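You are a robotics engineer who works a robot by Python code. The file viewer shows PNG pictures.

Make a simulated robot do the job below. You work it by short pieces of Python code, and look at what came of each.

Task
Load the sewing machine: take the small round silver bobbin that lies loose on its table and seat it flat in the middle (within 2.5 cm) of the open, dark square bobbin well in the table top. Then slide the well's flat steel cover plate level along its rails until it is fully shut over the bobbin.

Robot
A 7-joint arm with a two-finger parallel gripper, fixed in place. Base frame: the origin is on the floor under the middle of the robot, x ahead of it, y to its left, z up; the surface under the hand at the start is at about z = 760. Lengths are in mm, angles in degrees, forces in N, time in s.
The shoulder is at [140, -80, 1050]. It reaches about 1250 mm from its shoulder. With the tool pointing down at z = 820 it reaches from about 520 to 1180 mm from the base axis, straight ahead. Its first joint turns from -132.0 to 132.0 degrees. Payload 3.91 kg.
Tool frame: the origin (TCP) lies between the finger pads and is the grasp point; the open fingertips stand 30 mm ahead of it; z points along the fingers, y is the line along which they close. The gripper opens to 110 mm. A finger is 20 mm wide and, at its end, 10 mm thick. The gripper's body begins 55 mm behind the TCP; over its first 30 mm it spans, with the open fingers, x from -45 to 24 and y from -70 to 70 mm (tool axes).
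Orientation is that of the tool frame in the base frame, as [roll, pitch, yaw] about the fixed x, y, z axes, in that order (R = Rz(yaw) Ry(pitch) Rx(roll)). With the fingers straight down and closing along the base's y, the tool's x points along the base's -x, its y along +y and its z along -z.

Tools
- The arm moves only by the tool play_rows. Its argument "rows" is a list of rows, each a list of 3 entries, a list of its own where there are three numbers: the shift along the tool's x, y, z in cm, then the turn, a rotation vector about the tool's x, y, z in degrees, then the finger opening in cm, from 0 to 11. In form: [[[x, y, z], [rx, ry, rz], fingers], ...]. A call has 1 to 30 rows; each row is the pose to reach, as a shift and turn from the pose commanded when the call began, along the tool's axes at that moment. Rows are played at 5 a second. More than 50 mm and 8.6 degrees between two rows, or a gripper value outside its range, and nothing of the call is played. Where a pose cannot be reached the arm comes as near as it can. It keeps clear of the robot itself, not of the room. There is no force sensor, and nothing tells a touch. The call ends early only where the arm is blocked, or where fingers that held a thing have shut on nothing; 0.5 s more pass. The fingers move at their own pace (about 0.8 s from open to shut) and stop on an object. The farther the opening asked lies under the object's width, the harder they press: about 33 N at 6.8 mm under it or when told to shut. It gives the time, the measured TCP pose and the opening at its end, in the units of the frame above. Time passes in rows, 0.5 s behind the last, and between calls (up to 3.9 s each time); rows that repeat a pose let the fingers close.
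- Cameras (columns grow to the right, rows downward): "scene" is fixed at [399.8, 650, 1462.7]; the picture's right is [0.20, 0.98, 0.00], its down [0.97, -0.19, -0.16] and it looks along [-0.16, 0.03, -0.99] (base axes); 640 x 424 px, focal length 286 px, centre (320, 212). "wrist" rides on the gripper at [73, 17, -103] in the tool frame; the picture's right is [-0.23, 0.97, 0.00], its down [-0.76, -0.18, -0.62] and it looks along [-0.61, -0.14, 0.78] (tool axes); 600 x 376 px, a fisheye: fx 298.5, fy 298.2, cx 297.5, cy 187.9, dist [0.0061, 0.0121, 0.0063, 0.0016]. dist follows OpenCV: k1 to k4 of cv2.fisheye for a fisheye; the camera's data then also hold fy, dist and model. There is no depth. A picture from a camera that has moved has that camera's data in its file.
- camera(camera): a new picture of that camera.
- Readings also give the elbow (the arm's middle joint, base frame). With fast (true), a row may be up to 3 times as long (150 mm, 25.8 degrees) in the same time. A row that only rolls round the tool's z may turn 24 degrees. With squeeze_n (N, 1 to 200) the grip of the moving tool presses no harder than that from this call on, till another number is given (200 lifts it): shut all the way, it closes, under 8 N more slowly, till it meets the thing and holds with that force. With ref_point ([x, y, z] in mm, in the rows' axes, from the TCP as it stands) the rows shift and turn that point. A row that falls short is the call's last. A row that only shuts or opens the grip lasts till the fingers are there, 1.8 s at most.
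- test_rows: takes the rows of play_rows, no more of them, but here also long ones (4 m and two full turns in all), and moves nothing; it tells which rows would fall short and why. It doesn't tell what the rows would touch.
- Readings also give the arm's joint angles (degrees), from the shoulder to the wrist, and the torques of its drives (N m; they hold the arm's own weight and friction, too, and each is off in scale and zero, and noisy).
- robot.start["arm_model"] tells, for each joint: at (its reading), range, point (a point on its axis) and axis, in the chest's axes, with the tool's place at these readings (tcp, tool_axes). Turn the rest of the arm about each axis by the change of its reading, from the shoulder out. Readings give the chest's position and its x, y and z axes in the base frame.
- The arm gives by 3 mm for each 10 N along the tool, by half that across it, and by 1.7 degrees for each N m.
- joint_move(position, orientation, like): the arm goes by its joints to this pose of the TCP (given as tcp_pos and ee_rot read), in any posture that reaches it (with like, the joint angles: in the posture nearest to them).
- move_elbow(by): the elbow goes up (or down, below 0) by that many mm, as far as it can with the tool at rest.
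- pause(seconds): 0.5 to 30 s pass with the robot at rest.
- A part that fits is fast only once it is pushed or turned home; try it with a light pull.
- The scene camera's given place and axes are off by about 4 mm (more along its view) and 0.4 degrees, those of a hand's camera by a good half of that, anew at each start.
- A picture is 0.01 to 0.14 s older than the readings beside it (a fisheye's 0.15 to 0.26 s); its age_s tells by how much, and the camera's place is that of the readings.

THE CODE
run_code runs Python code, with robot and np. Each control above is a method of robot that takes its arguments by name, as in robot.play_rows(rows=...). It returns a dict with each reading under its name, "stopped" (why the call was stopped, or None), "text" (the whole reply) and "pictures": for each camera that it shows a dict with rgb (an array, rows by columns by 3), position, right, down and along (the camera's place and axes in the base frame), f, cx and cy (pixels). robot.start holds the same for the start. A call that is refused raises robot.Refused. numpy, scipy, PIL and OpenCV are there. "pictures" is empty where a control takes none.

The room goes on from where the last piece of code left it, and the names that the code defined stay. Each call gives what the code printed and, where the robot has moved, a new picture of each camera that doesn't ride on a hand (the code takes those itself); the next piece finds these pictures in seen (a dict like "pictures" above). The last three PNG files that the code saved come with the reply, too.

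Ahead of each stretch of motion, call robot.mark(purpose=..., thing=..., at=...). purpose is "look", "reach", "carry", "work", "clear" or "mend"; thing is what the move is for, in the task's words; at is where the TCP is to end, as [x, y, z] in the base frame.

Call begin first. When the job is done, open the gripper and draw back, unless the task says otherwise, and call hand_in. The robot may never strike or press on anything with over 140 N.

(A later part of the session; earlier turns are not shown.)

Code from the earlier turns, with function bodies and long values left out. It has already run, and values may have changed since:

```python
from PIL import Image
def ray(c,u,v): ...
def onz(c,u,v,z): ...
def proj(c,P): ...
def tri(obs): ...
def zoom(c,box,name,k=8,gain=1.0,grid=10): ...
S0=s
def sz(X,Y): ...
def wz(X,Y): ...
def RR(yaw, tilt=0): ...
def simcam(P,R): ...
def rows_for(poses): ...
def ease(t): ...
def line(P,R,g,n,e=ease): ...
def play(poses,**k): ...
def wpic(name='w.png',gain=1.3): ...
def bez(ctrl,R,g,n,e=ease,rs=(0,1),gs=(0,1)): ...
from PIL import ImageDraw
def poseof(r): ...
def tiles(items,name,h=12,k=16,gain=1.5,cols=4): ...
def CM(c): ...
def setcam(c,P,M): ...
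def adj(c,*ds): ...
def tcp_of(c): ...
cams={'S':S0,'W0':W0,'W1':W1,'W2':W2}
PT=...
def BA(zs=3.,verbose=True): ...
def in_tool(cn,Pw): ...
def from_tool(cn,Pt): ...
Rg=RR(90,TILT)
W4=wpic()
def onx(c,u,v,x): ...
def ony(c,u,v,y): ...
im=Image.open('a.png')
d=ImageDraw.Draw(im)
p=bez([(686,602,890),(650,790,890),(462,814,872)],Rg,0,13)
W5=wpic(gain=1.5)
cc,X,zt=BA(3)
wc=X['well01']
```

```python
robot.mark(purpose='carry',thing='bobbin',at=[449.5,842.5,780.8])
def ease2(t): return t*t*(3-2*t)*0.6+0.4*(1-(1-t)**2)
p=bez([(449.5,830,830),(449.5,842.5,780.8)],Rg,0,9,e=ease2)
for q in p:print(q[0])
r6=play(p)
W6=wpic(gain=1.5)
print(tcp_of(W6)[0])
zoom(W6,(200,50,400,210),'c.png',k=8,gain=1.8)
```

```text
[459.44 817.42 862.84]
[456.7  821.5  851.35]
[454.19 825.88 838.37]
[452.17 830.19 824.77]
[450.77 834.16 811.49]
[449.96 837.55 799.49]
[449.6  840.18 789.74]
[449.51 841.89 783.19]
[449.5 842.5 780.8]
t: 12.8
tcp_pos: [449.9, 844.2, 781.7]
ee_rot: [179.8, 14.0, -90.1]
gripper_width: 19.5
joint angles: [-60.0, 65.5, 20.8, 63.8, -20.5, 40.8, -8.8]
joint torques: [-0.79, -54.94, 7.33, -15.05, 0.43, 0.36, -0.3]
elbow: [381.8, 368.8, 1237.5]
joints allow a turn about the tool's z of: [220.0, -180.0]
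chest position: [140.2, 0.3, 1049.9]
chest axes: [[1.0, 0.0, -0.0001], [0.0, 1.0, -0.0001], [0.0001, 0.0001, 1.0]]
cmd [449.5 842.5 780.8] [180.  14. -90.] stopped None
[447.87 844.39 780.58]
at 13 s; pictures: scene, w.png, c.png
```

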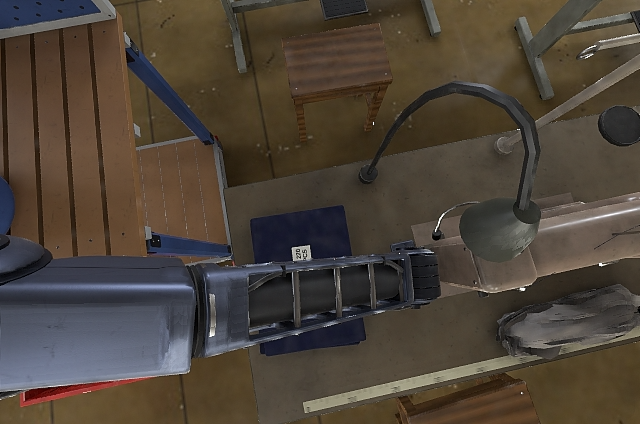

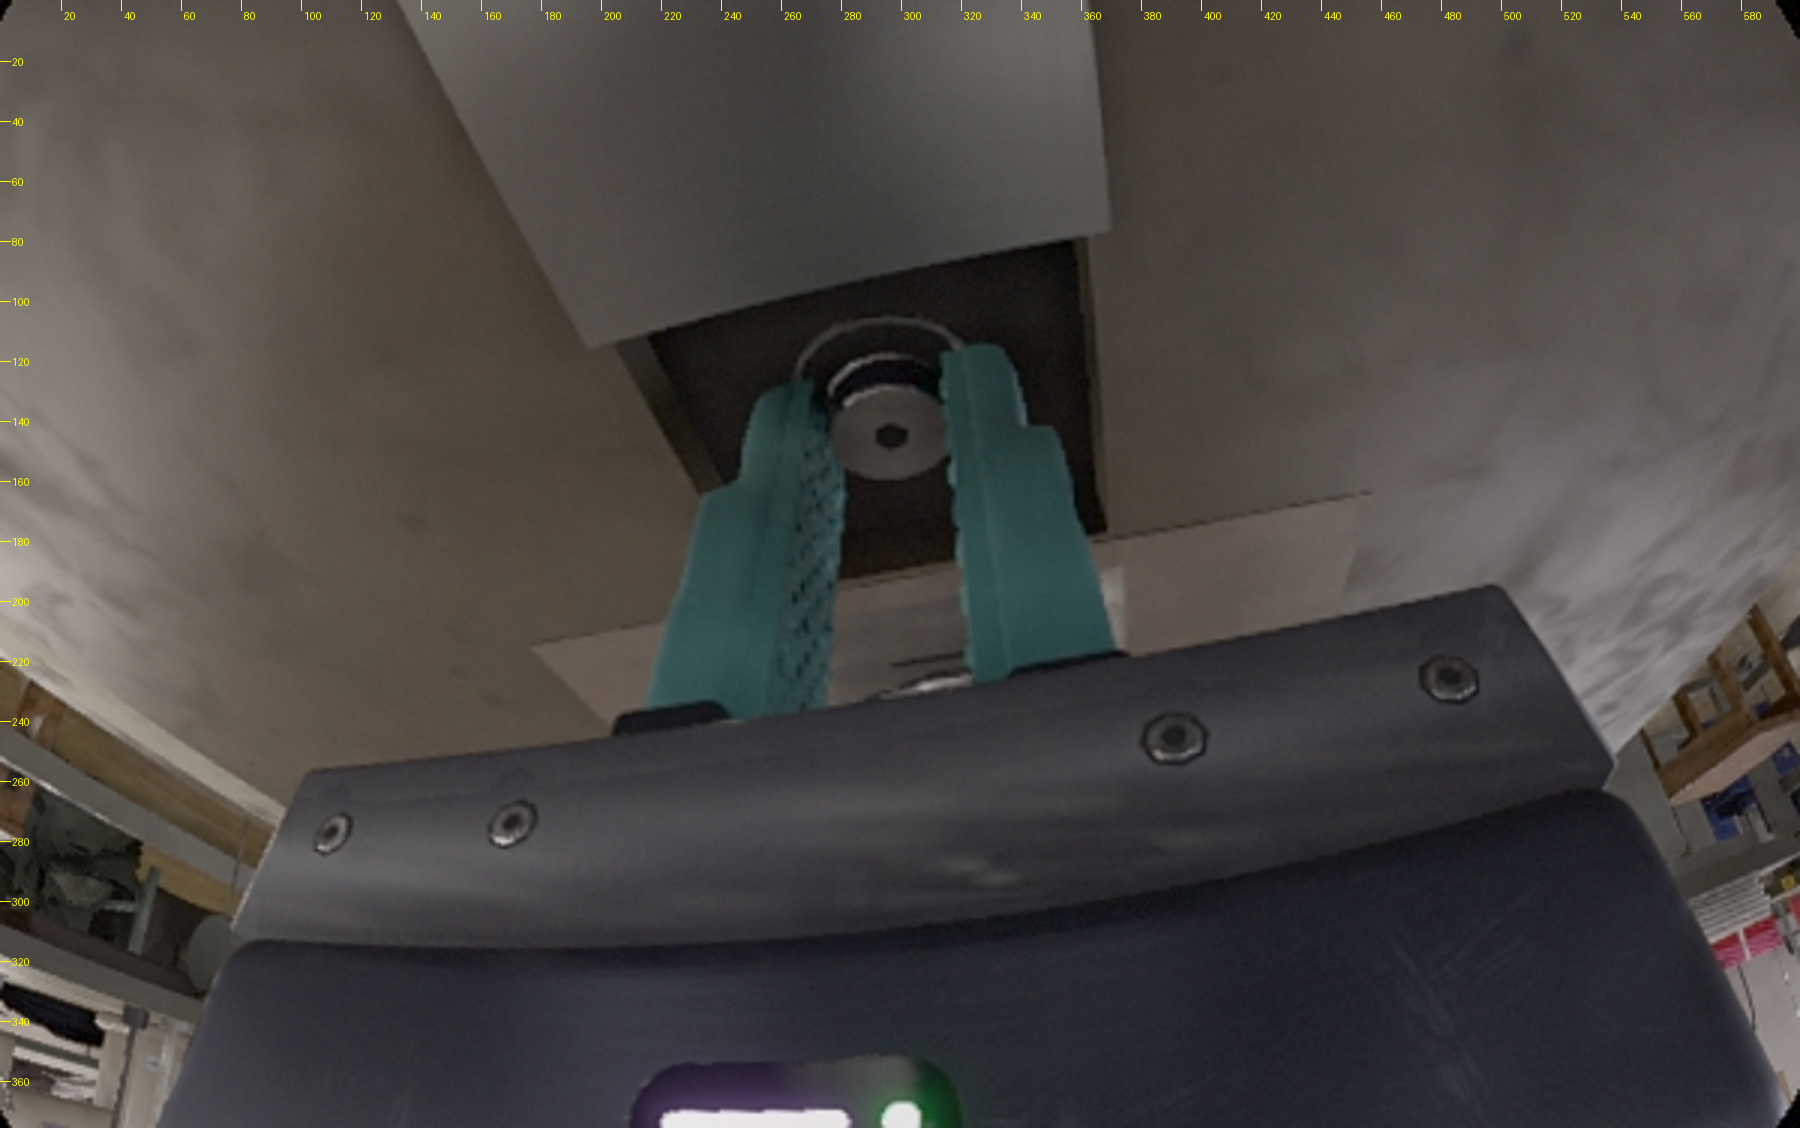

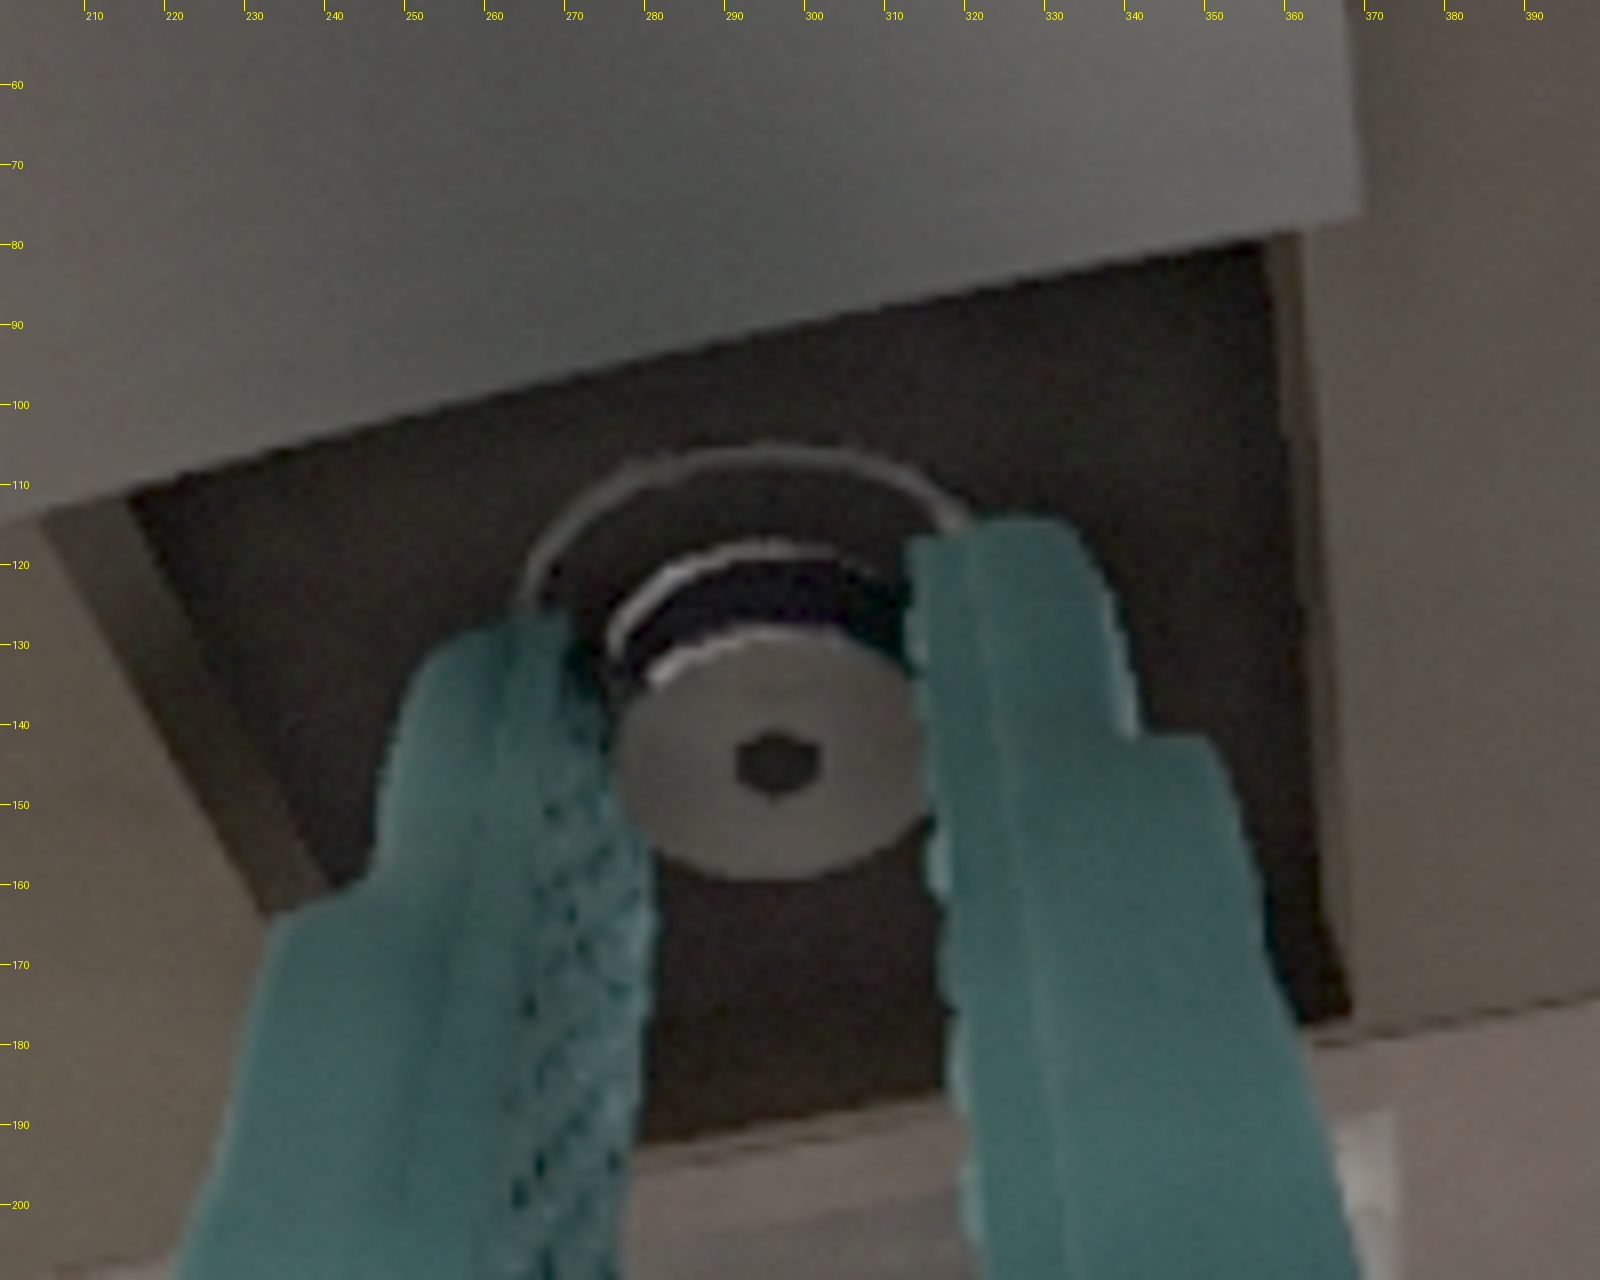

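```python
cams['W6']=W6;cams['W4']=W4
PT['bob'][2]['W4']=(296.6,145);PT['tapeA'][2]['W4']=(244,37.3);PT['tapeB'][2]['W4']=(193.7,53.2)
PT['pl01'][2]['W6']=(370.1,76.5);PT['pl11'][2]['W6']=(195.3,116)
PT['bed'][2]['W6']=(456.8,163.7);PT['np0'][2]['W6']=(373.8,188)
PT['bed1'][2]['W6']=(176.3,215.3);PT['well01'][2]['W6']=(368.8,176.5)
cc,X,zt=BA(3)
bt=in_tool('W4',X['bob']);print('bobbin top now',from_tool('W6',bt),'height',X['bob'][2]-zt,'tcp4',from_tool('W4',(0,0,0)),'tcp6',from_tool('W6',(0,0,0)))
xr=np.mean([onz(cc['W6'],u,v,zt)[0] for u,v in[(204.3,113.5),(232.5,163.5)]]);print('wall x',xr,'floor',[onx(cc['W6'],u,v,xr) for u,v in[(215.5,112),(241.5,160)]])
print('far wall floor',ony(cc['W6'],365.3,164.5,X['well01'][1]))
```

```text
cost 33.7 110 he [ 0.45  0.86  0.93 -0.03  0.06 -0.07] sc [-0.47 -1.35  2.4   0.31  0.15  0.29] zt 758.59 +- 0.95 fg [-0.21  0.75 -0.06]
W0 [ 0.   -0.1  -0.08  0.01 -0.01 -0.01]
W1 [ 0.02 -0.58  0.09  0.05 -0.01  0.05]
W2 [ 0.48  3.41  0.52 -0.08  0.02  0.01]
W3 [-0.57 -0.05 -0.54  0.   -0.03 -0.  ]
W5 [ 0.1  -0.03  0.44 -0.    0.01 -0.03]
W6 [-0.16  0.22 -0.85 -0.02 -0.    0.02]
W4 [-0.24 -0.9   0.15  0.04  0.   -0.02]
bob [684.48 606.   767.86] [0.48 0.88 1.01]
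tapeA [693.18 549.94 758.9 ] [0.53 0.75 1.  ]
tapeB [715.52 550.02 758.96] [0.62 0.77 1.01]
pl00 [410.66 741.62 759.2 ] [1.02 0.88 1.67]
pl01 [410.05 817.36 760.43] [0.49 0.83 1.22]
pl11 [486.41 817.29 760.46] [0.63 0.89 1.32]
pl10 [486.71 741.65 760.57] [1.   1.05 1.53]
bed [357.85 887.69 759.04] [0.64 0.91 1.  ]
np0 [410.41 896.65 758.97] [0.58 1.1  1.08]
np1 [410.73 955.4  759.22] [0.93 1.41 1.09]
tc [172.73 449.94 758.64] [1.13 1.31 1.06]
ring [448.18 850.87 746.6 ] [0.58 1.65 2.46]
lab0 [354.54 595.76 826.81] [0.98 1.   1.84]
lab1 [418.81 631.1  825.55] [1.05 0.88 1.79]
spot0 [385.98 853.03 758.59] [0.62 0.89 0.97]
spot1 [348.14 855.71 758.58] [0.71 0.91 0.97]
bed1 [539.22 888.2  758.73] [0.76 1.07 1.07]
well01 [413.48 884.96 758.58] [0.54 0.95 0.97]
bobbin top now [447.69 849.54 758.01] height 9.26605238156526 tcp4 [684.75 600.35 791.15] tcp6 [447.96 843.84 781.28]
wall x 482.83142297523 floor [array([482.83, 827.25, 746.87]), array([482.83, 864.2 , 746.17])]
far wall floor [413.56 884.96 749.16]
at 13 s; pictures: none, as the robot has not moved
```

```python
for P in[(452,791,830),(452,788,825),(452,785,830)]:
    c=simcam(P,RR(90,7));print(P,c['position'],[proj(c,(x,745,764)).round().tolist() for x in(428,468)],'hidden under y',722+(722-c['position'][1])*(827-762)/(c['position'][2]-827))
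Pp=np.array([449.7,842.6,779.0])
robot.mark(purpose='carry',thing='bobbin',at=Pp.tolist())
r7=play([(Pp,Rg,0),(Pp,Rg,0),(Pp,Rg,30)])
W7=wpic(gain=1.5)
zoom(W7,(200,50,400,210),'c.png',k=8,gain=1.8)
```

```text
(452, 791, 830) [434.77 704.18 922.88] [[319.0, 21.0], [246.0, 39.0]] hidden under y 734.0778486697891
(452, 788, 825) [434.77 701.18 917.88] [[321.0, 29.0], [246.0, 47.0]] hidden under y 736.8879792318571
(452, 785, 830) [434.77 698.18 922.88] [[322.0, 32.0], [249.0, 49.0]] hidden under y 738.1453640408558
t: 13.9
tcp_pos: [449.6, 842.7, 779.3]
ee_rot: [179.8, 14.0, -90.1]
gripper_width: 29.8
joint angles: [-60.0, 65.5, 20.8, 64.0, -20.6, 40.5, -8.8]
joint torques: [0.47, -53.45, 6.17, -12.64, 0.48, 0.38, -0.32]
elbow: [381.8, 368.8, 1237.5]
joints allow a turn about the tool's z of: [220.0, -180.0]
chest position: [140.2, 0.2, 1049.9]
chest axes: [[1.0, 0.0, 0.0], [0.0, 1.0, 0.0], [0.0, 0.0, 1.0]]
cmd [449.7 842.6 779. ] [-180.   14.  -90.] stopped None
at 14 s; pictures: scene, w.png, c.png
```

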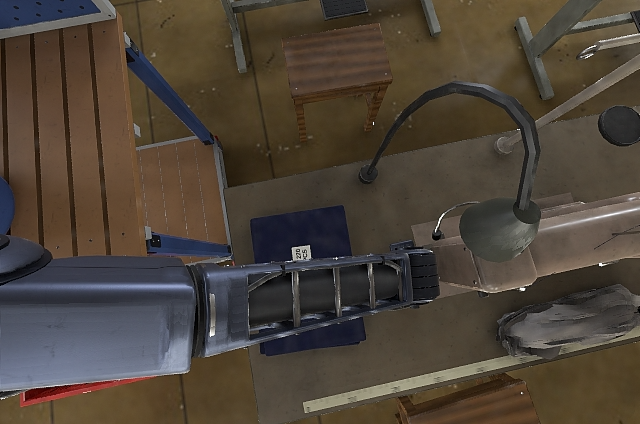

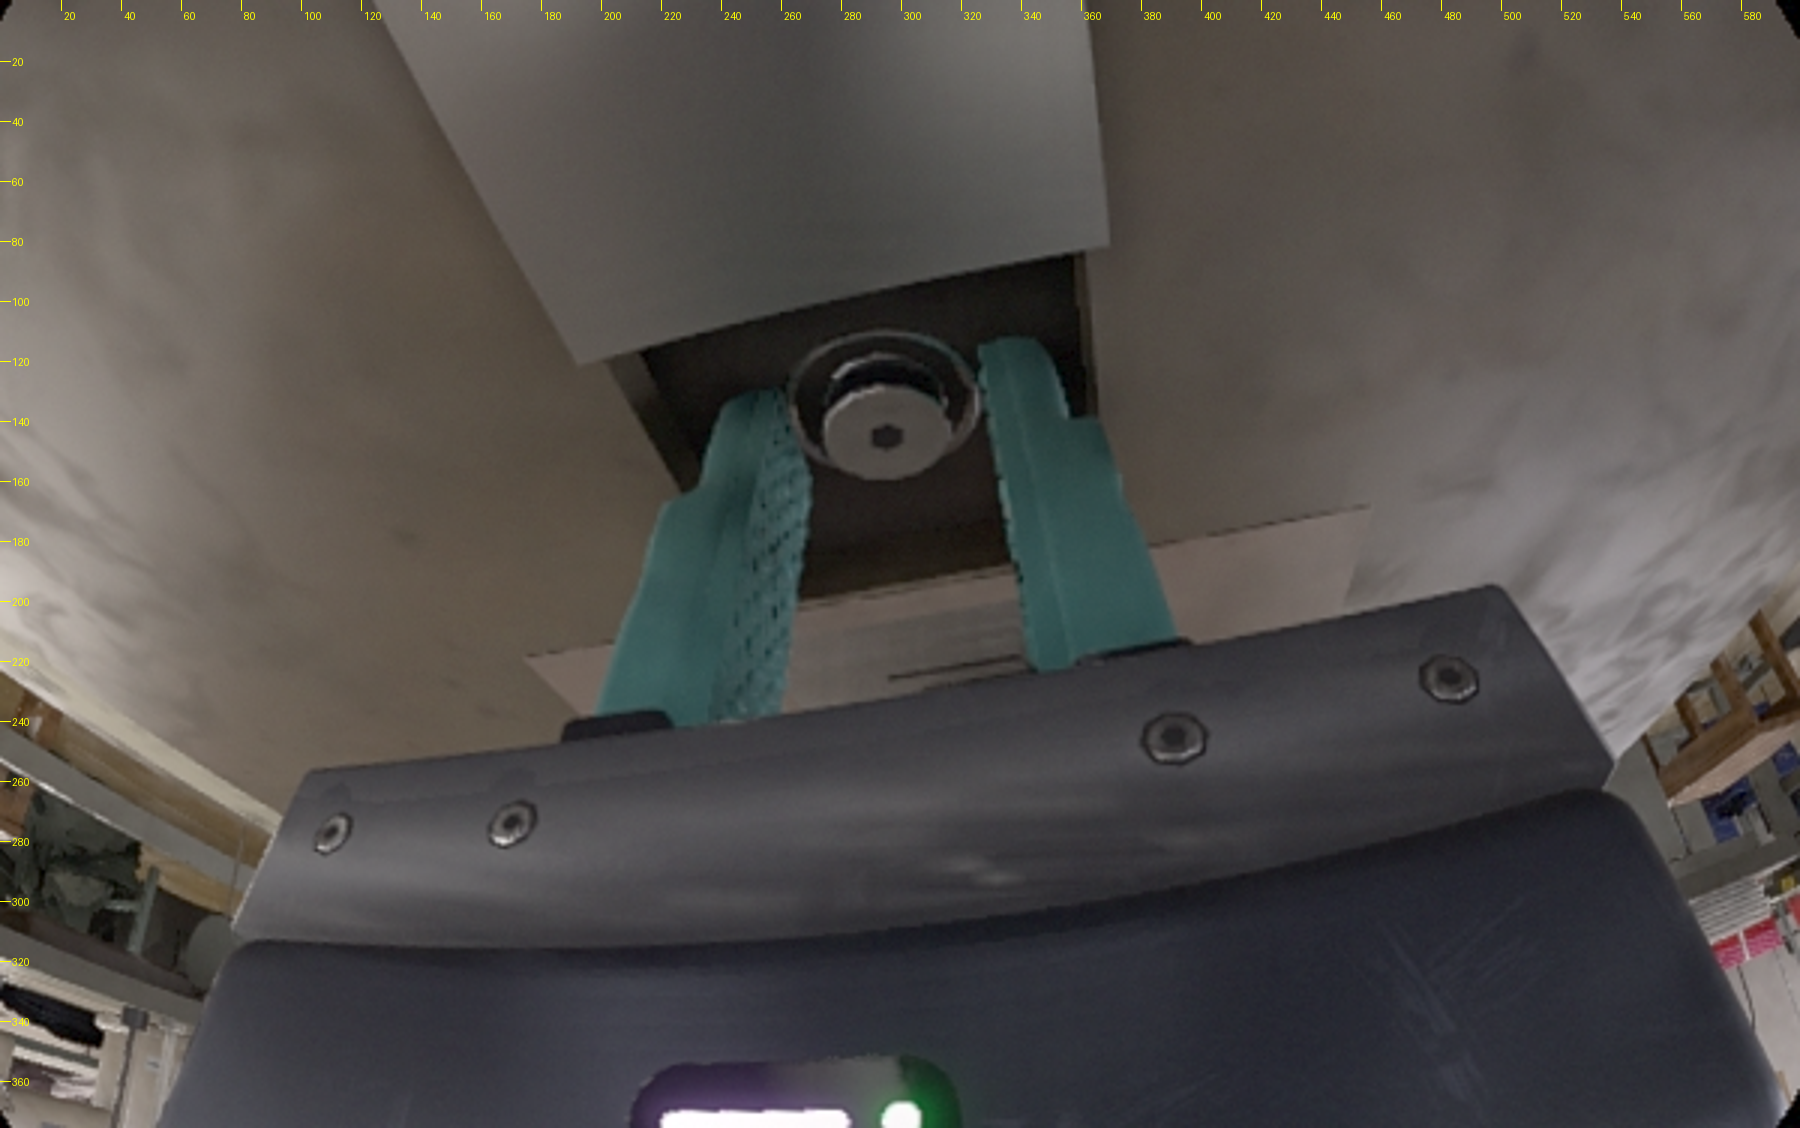

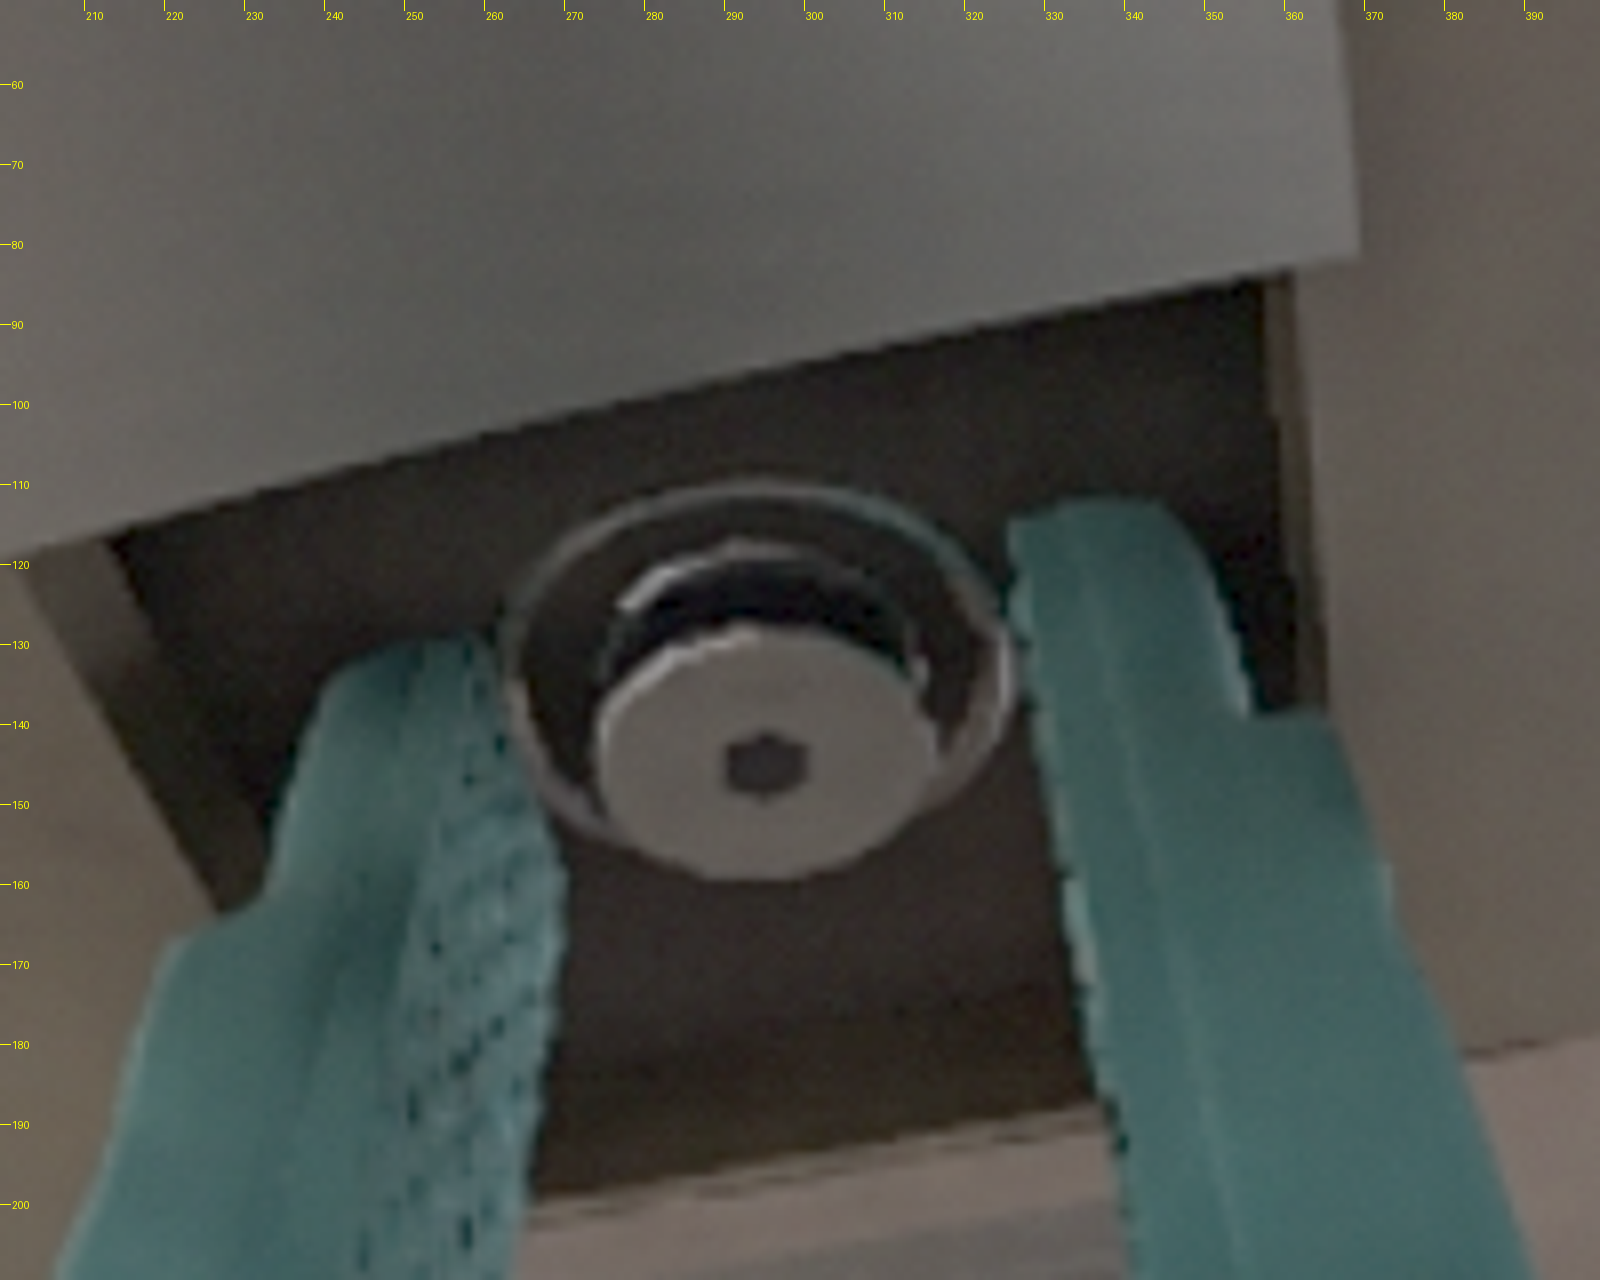

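```python
robot.mark(purpose='reach',thing='cover plate',at=[449.5,747,793])
p=bez([(449.6,836,822),(449.5,789,824)],RR(90,7),56,6,rs=(0.3,1),gs=(0.35,1))
for q in p:print(q[0],q[2])
r8=play(p)
W8=wpic(gain=1.5)
print(tcp_of(W8)[0])
zoom(W8,(195,0,375,100),'c.png',k=9,gain=1.5)
```

```text
[449.68 840.63 788.07] 30.0
[449.64 835.34 800.54] 30.0
[449.6  825.13 812.38] 36.0
[449.55 811.42 819.94] 44.14814814814815
[449.52 798.25 823.15] 51.18518518518519
[449.5 789.  824. ] 56.0
t: 15.6
tcp_pos: [448.1, 789.4, 825.6]
ee_rot: [180.0, 6.9, -90.0]
gripper_width: 55.7
joint angles: [-58.9, 59.1, 20.0, 71.0, -20.1, 46.6, -8.1]
joint torques: [-1.6, -53.13, 6.22, -13.26, 0.54, 0.31, -0.24]
elbow: [378.7, 343.6, 1290.8]
joints allow a turn about the tool's z of: [220.0, -180.0]
chest position: [140.2, 0.3, 1049.9]
chest axes: [[1.0, 0.0, -0.0001], [0.0, 1.0, -0.0001], [0.0001, 0.0001, 1.0]]
cmd [449.5 789.  824. ] [180.   7. -90.] stopped None
[446.77 789.47 825.2 ]
at 16 s; pictures: scene, w.png, c.png
```

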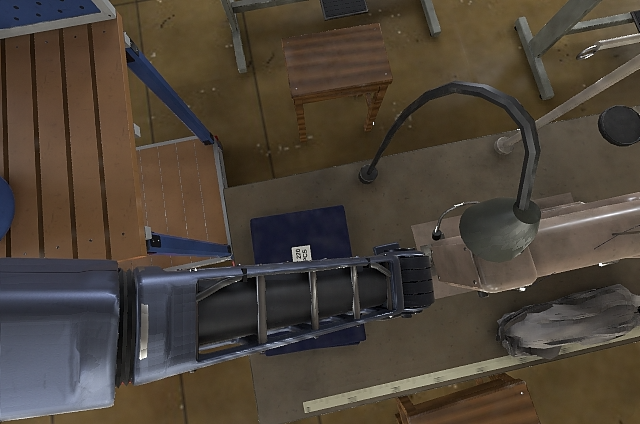

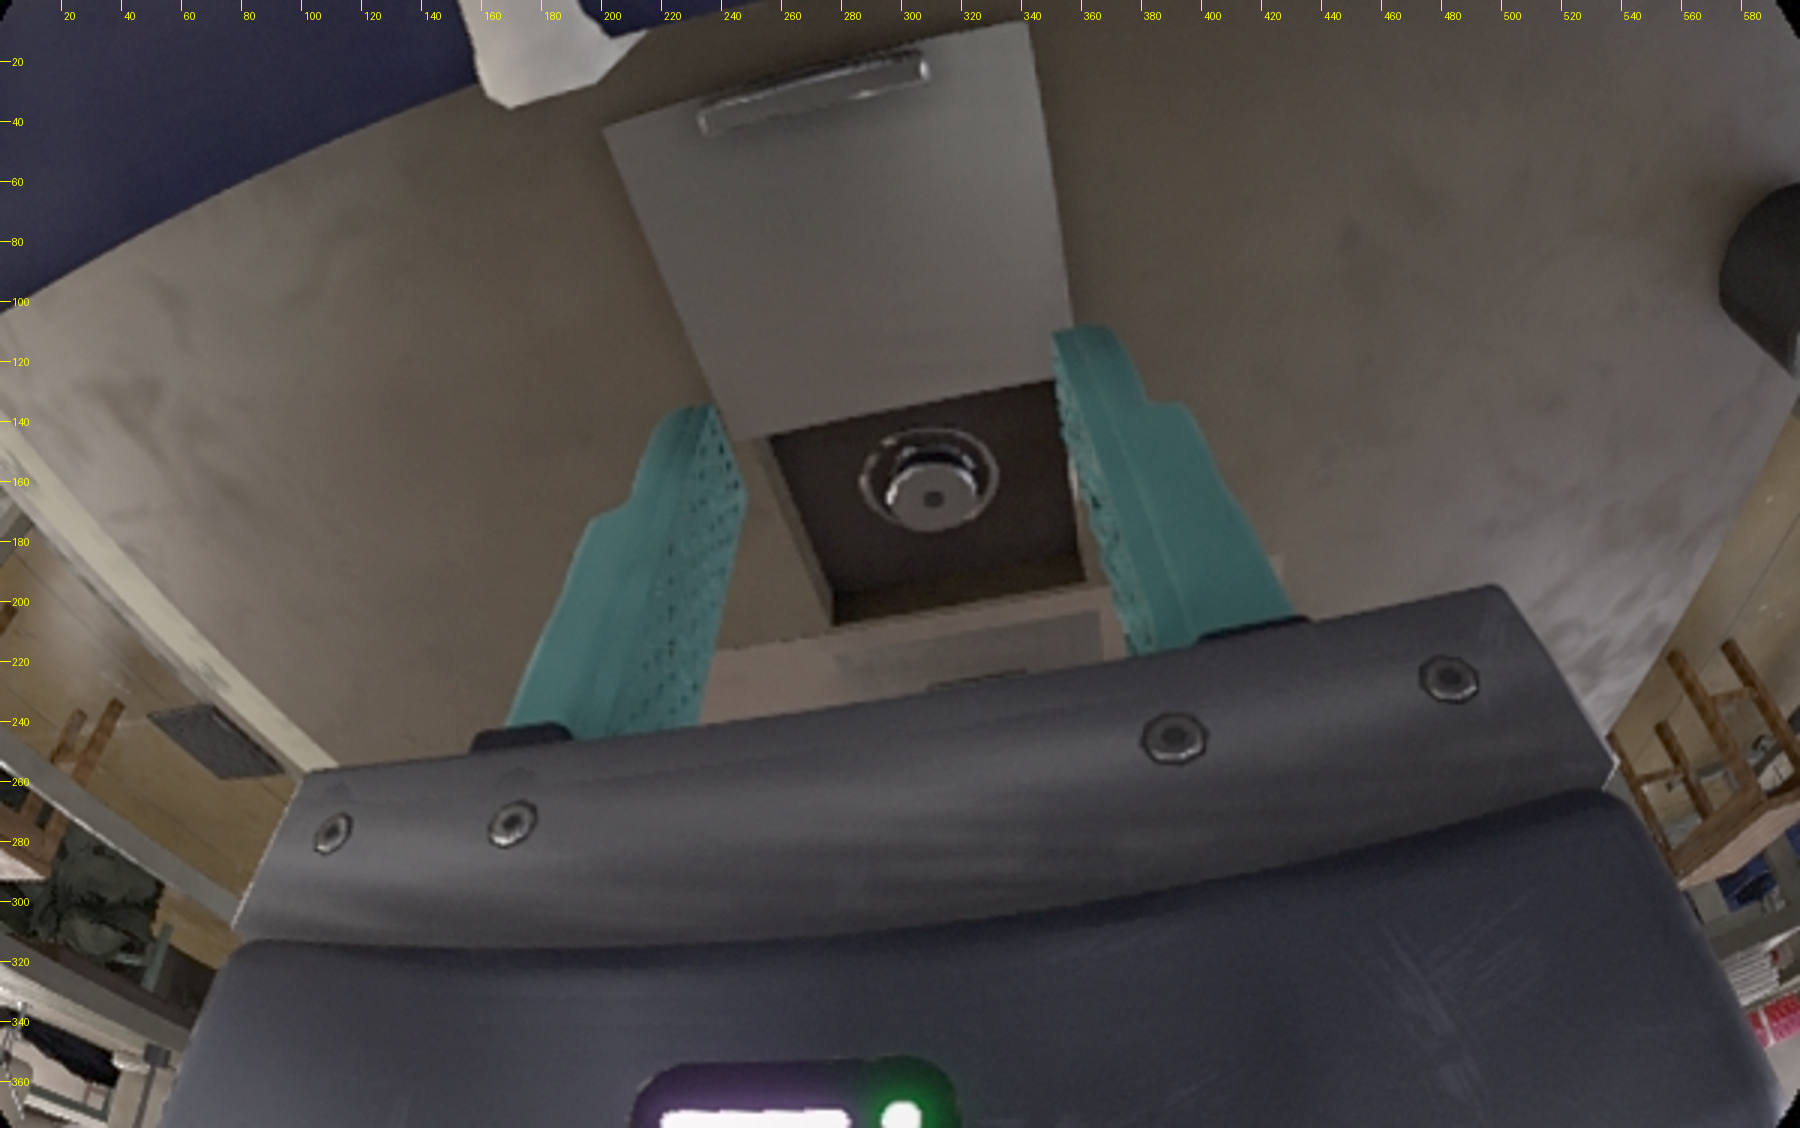

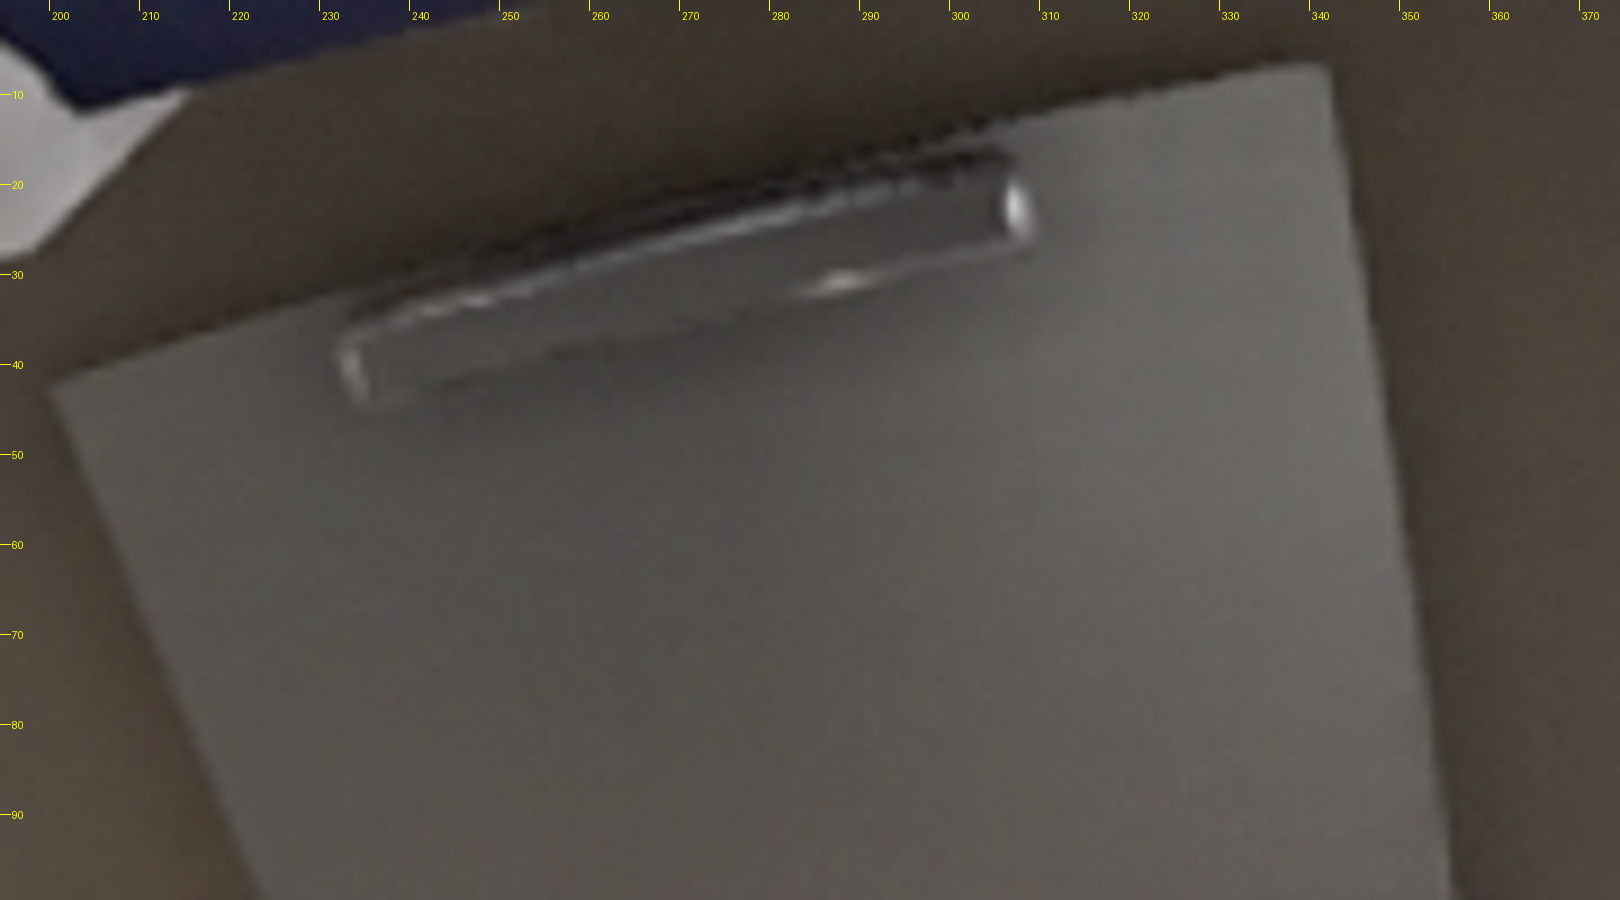

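```python
cams['W8']=W8
PT['pl00'][2]['W8']=(342.3,6.3);PT['pl10'][2]['W8']=(199.8,42.3);PT['pl11'][2]['W8']=(244,147)
PT['np0'][2]['W8']=(366.5,202.8);PT['well01'][2]['W8']=(361.3,193);PT['spot1'][2]['W8']=(442,152.3);PT['ring'][2]['W8']=(309.5,160)
PT['well11']=(0,.2,{'S':sz(838,685),'W8':(277,208.3)})
cc,X,zt=BA(3)
c=cc['W8'];zp=np.mean([X[k][2] for k in('pl00','pl01','pl10','pl11')]);print('plate top',zp,'tcp',from_tool('W8',(0,0,0)))
print('ridge base',[onz(c,u,v,zp) for u,v in[(233,34.3),(306.5,16)]])
for h in(3,5,7):print(h,[onz(c,u,v,zp+h) for u,v in[(231.5,37.5),(234.5,45.5),(308,18.3),(309.7,26.7)]],[onz(cc['W0'],u,v,zp+h) for u,v in[(361,197.3)]])
print('W0 base',onz(cc['W0'],358.5,175.5,zp))
print('band',[onz(c,u,v,829) for u,v in[(170,36),(198,28)]],'stack',[onz(c,u,v,826) for u,v in[(158,28),(216,9),(250,0)]])
print('bobbin',onz(c,310.7,165.7,zt-12+9.2))
```

```text
cost 37.7 126 he [ 0.46  0.81  1.06 -0.06  0.06 -0.07] sc [-0.63 -1.1   2.63  0.31  0.15  0.3 ] zt 758.8 +- 0.93 fg [-0.22  0.71 -0.1 ]
W0 [-0.08 -0.04 -0.05  0.   -0.02 -0.01]
W1 [-0.03 -0.61  0.02  0.06 -0.02  0.05]
W2 [ 0.49  3.31  0.52 -0.08  0.02  0.01]
W3 [-0.58 -0.07 -0.57  0.   -0.03 -0.  ]
W5 [ 0.01 -0.14  0.26  0.01  0.01 -0.04]
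W6 [-0.29  0.16 -1.22 -0.01 -0.01  0.01]
W4 [-0.25 -0.93  0.13  0.04  0.   -0.02]
W8 [ 0.3   0.36  0.53 -0.03  0.02  0.  ]
bob [684.47 605.87 767.98] [0.48 0.87 1.01]
tapeA [693.13 549.88 759.11] [0.53 0.75 0.98]
tapeB [715.42 549.97 759.18] [0.62 0.77 0.99]
pl00 [409.73 741.23 760.29] [0.52 0.66 1.36]
pl01 [410.16 817.08 760.58] [0.45 0.8  1.19]
pl11 [486.62 817.07 760.47] [0.58 0.87 1.27]
pl10 [487.06 741.23 760.63] [0.7  0.73 1.53]
bed [358.02 887.32 759.21] [0.6  0.88 0.98]
np0 [410.39 896.3  759.18] [0.52 1.07 1.06]
np1 [410.8  954.95 759.42] [0.9  1.36 1.07]
tc [172.96 449.92 758.85] [1.11 1.28 1.04]
ring [448.28 850.52 746.87] [0.5  1.54 2.11]
lab0 [354.71 595.57 826.82] [0.96 0.98 1.83]
lab1 [418.96 630.91 825.59] [1.03 0.86 1.78]
spot0 [386.15 852.69 758.8 ] [0.59 0.86 0.95]
spot1 [348.35 855.43 758.79] [0.63 0.85 0.95]
bed1 [539.23 887.85 758.94] [0.74 1.05 1.06]
well01 [413.58 884.44 758.79] [0.48 0.9  0.95]
well11 [482.57 884.51 758.81] [0.67 1.02 0.95]
plate top 760.4928050157548 tcp [446.58 790.21 825.13]
ridge base [array([468.25, 742.63, 760.49]), array([428.66, 742.76, 760.49])]
3 [array([468.84, 743.41, 763.49]), array([468.75, 748.2 , 763.49]), array([428.2 , 743.44, 763.49]), array([428.3 , 748.1 , 763.49])] [array([465.71, 745.03, 763.49])]
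5 [array([468.33, 742.93, 765.49]), array([468.24, 747.66, 765.49]), array([428.22, 742.96, 765.49]), array([428.32, 747.57, 765.49])] [array([463.92, 744.86, 765.49])]
7 [array([467.83, 742.45, 767.49]), array([467.74, 747.12, 767.49]), array([428.24, 742.49, 767.49]), array([428.34, 747.03, 767.49])] [array([462.14, 744.69, 767.49])]
W0 base [429.44 745.55 760.49]
band [array([470.52, 720.84, 829.  ]), array([461.04, 721.58, 829.  ])] stack [array([474.62, 717.29, 826.  ]), array([454.61, 718.16, 826.  ]), array([444.01, 718.59, 826.  ])]
bobbin [447.53 848.39 756.  ]
at 16 s; pictures: none, as the robot has not moved
```

```python
R7=RR(90,7)
robot.mark(purpose='reach',thing='cover plate',at=[450.2,745.6,791.5])
p=bez([(450.2,749,820),(450.2,745.6,791.5)],R7,50,6,e=ease2)
r9=play(p)
W9=wpic(gain=1.5)
print(tcp_of(W9)[0])
zoom(W9,(200,70,400,230),'c.png',k=8,gain=1.6)
```

```text
t: 17.3
tcp_pos: [449.5, 747.0, 793.0]
ee_rot: [180.0, 6.9, -90.0]
gripper_width: 49.3
joint angles: [-57.3, 57.6, 19.2, 78.7, -20.8, 40.4, -7.6]
joint torques: [1.08, -48.29, 5.1, -11.57, 0.4, 0.42, -0.26]
elbow: [387.7, 331.2, 1305.2]
joints allow a turn about the tool's z of: [230.0, -190.0]
chest position: [140.2, 0.2, 1049.9]
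chest axes: [[1.0, 0.0, 0.0], [0.0, 1.0, 0.0], [0.0, 0.0, 1.0]]
cmd [450.2 745.6 791.5] [-180.    7.  -90.] stopped None
[447.78 746.38 792.22]
at 17 s; pictures: scene, w.png, c.png
```

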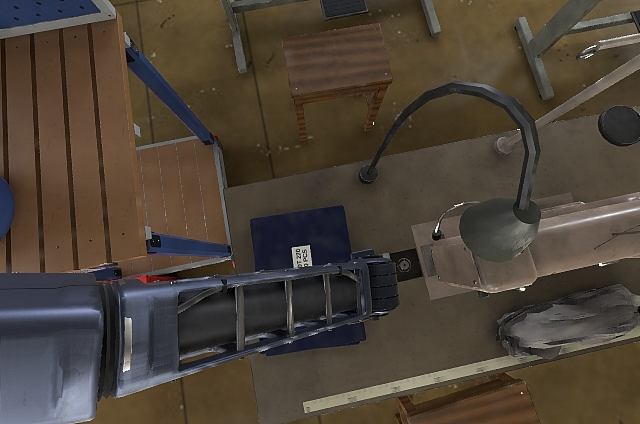

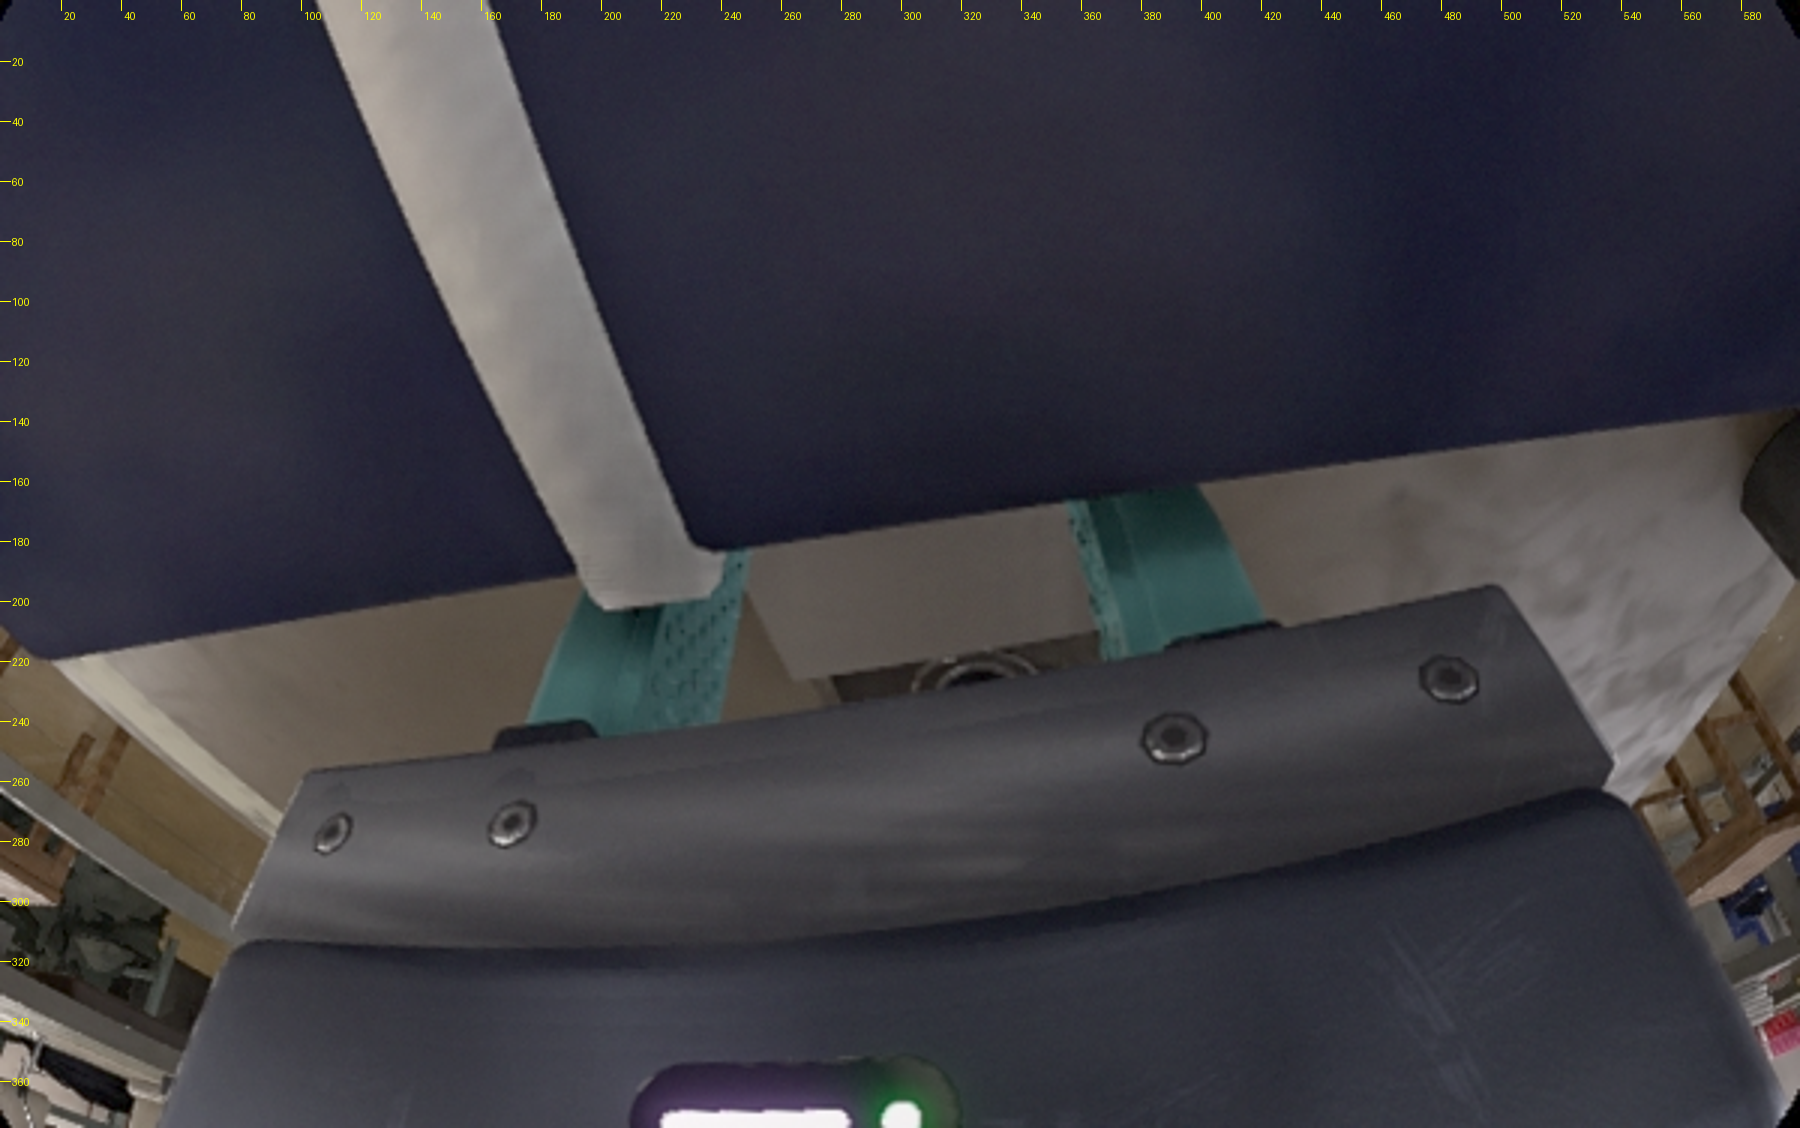

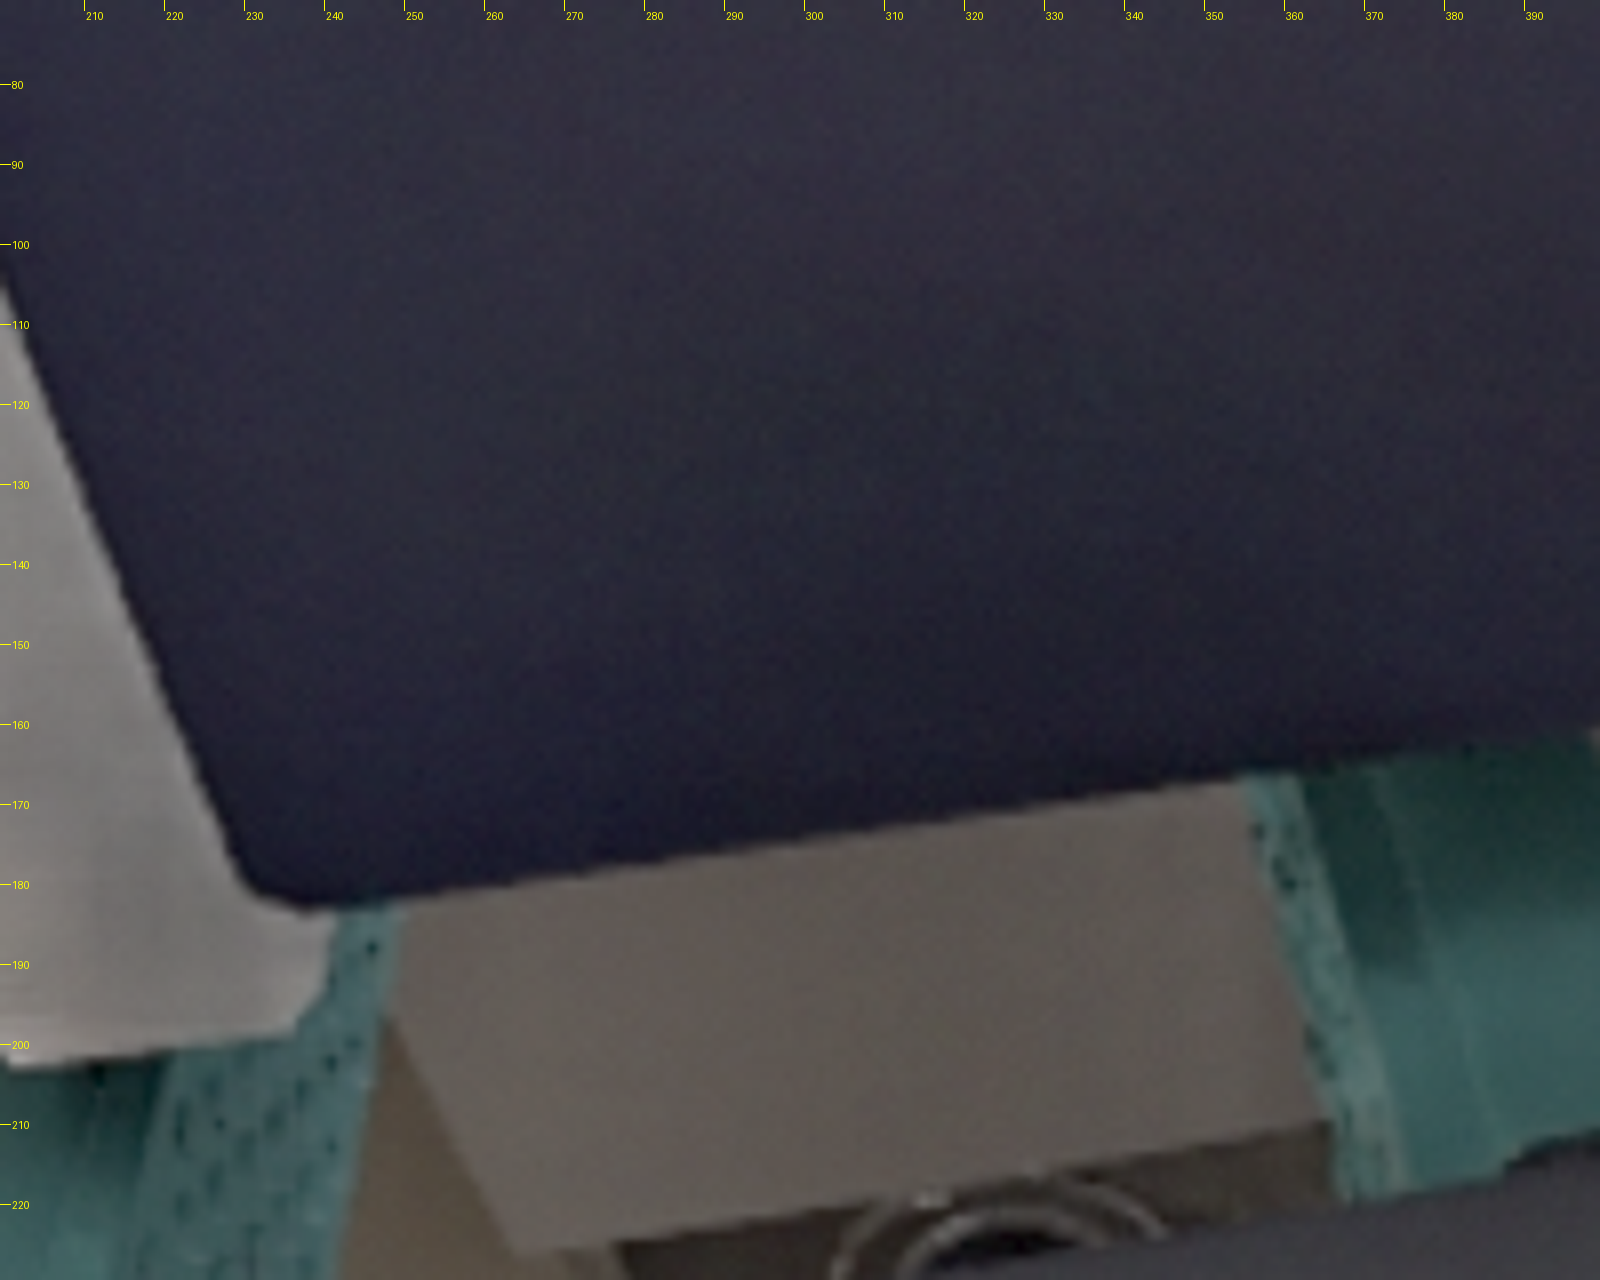

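```python
print('plate corner predicted',proj(adj(W9,np.array([.46,.81,1.06,-.06,.06,-.07])),X['pl11']),'seen 263.8,226.3')
Pr=np.array([450.4,745.6,790.7])
robot.mark(purpose='reach',thing='cover plate',at=Pr.tolist())
r10=play([(Pr,R7,46),(Pr,R7,0)],squeeze_n=25)
W10=wpic(gain=1.5)
print(tcp_of(W10)[0])
```

```text
plate corner predicted [263.55 225.26] seen 263.8,226.3
t: 18.3
tcp_pos: [449.8, 746.9, 793.0]
ee_rot: [180.0, 6.9, -90.0]
gripper_width: 39.4
joint angles: [-57.3, 57.6, 19.2, 78.7, -20.8, 40.4, -7.7]
joint torques: [0.88, -44.26, 3.26, -11.9, 0.17, 0.32, -0.47]
elbow: [387.7, 331.2, 1305.2]
joints allow a turn about the tool's z of: [230.0, -190.0]
chest position: [140.1, 0.2, 1049.9]
chest axes: [[1.0, 0.0, 0.0001], [0.0, 1.0, 0.0001], [-0.0001, -0.0001, 1.0]]
cmd [450.4 745.6 790.7] [180.   7. -90.] stopped None
[448.17 746.34 792.28]
at 18 s; pictures: scene, w.png
```

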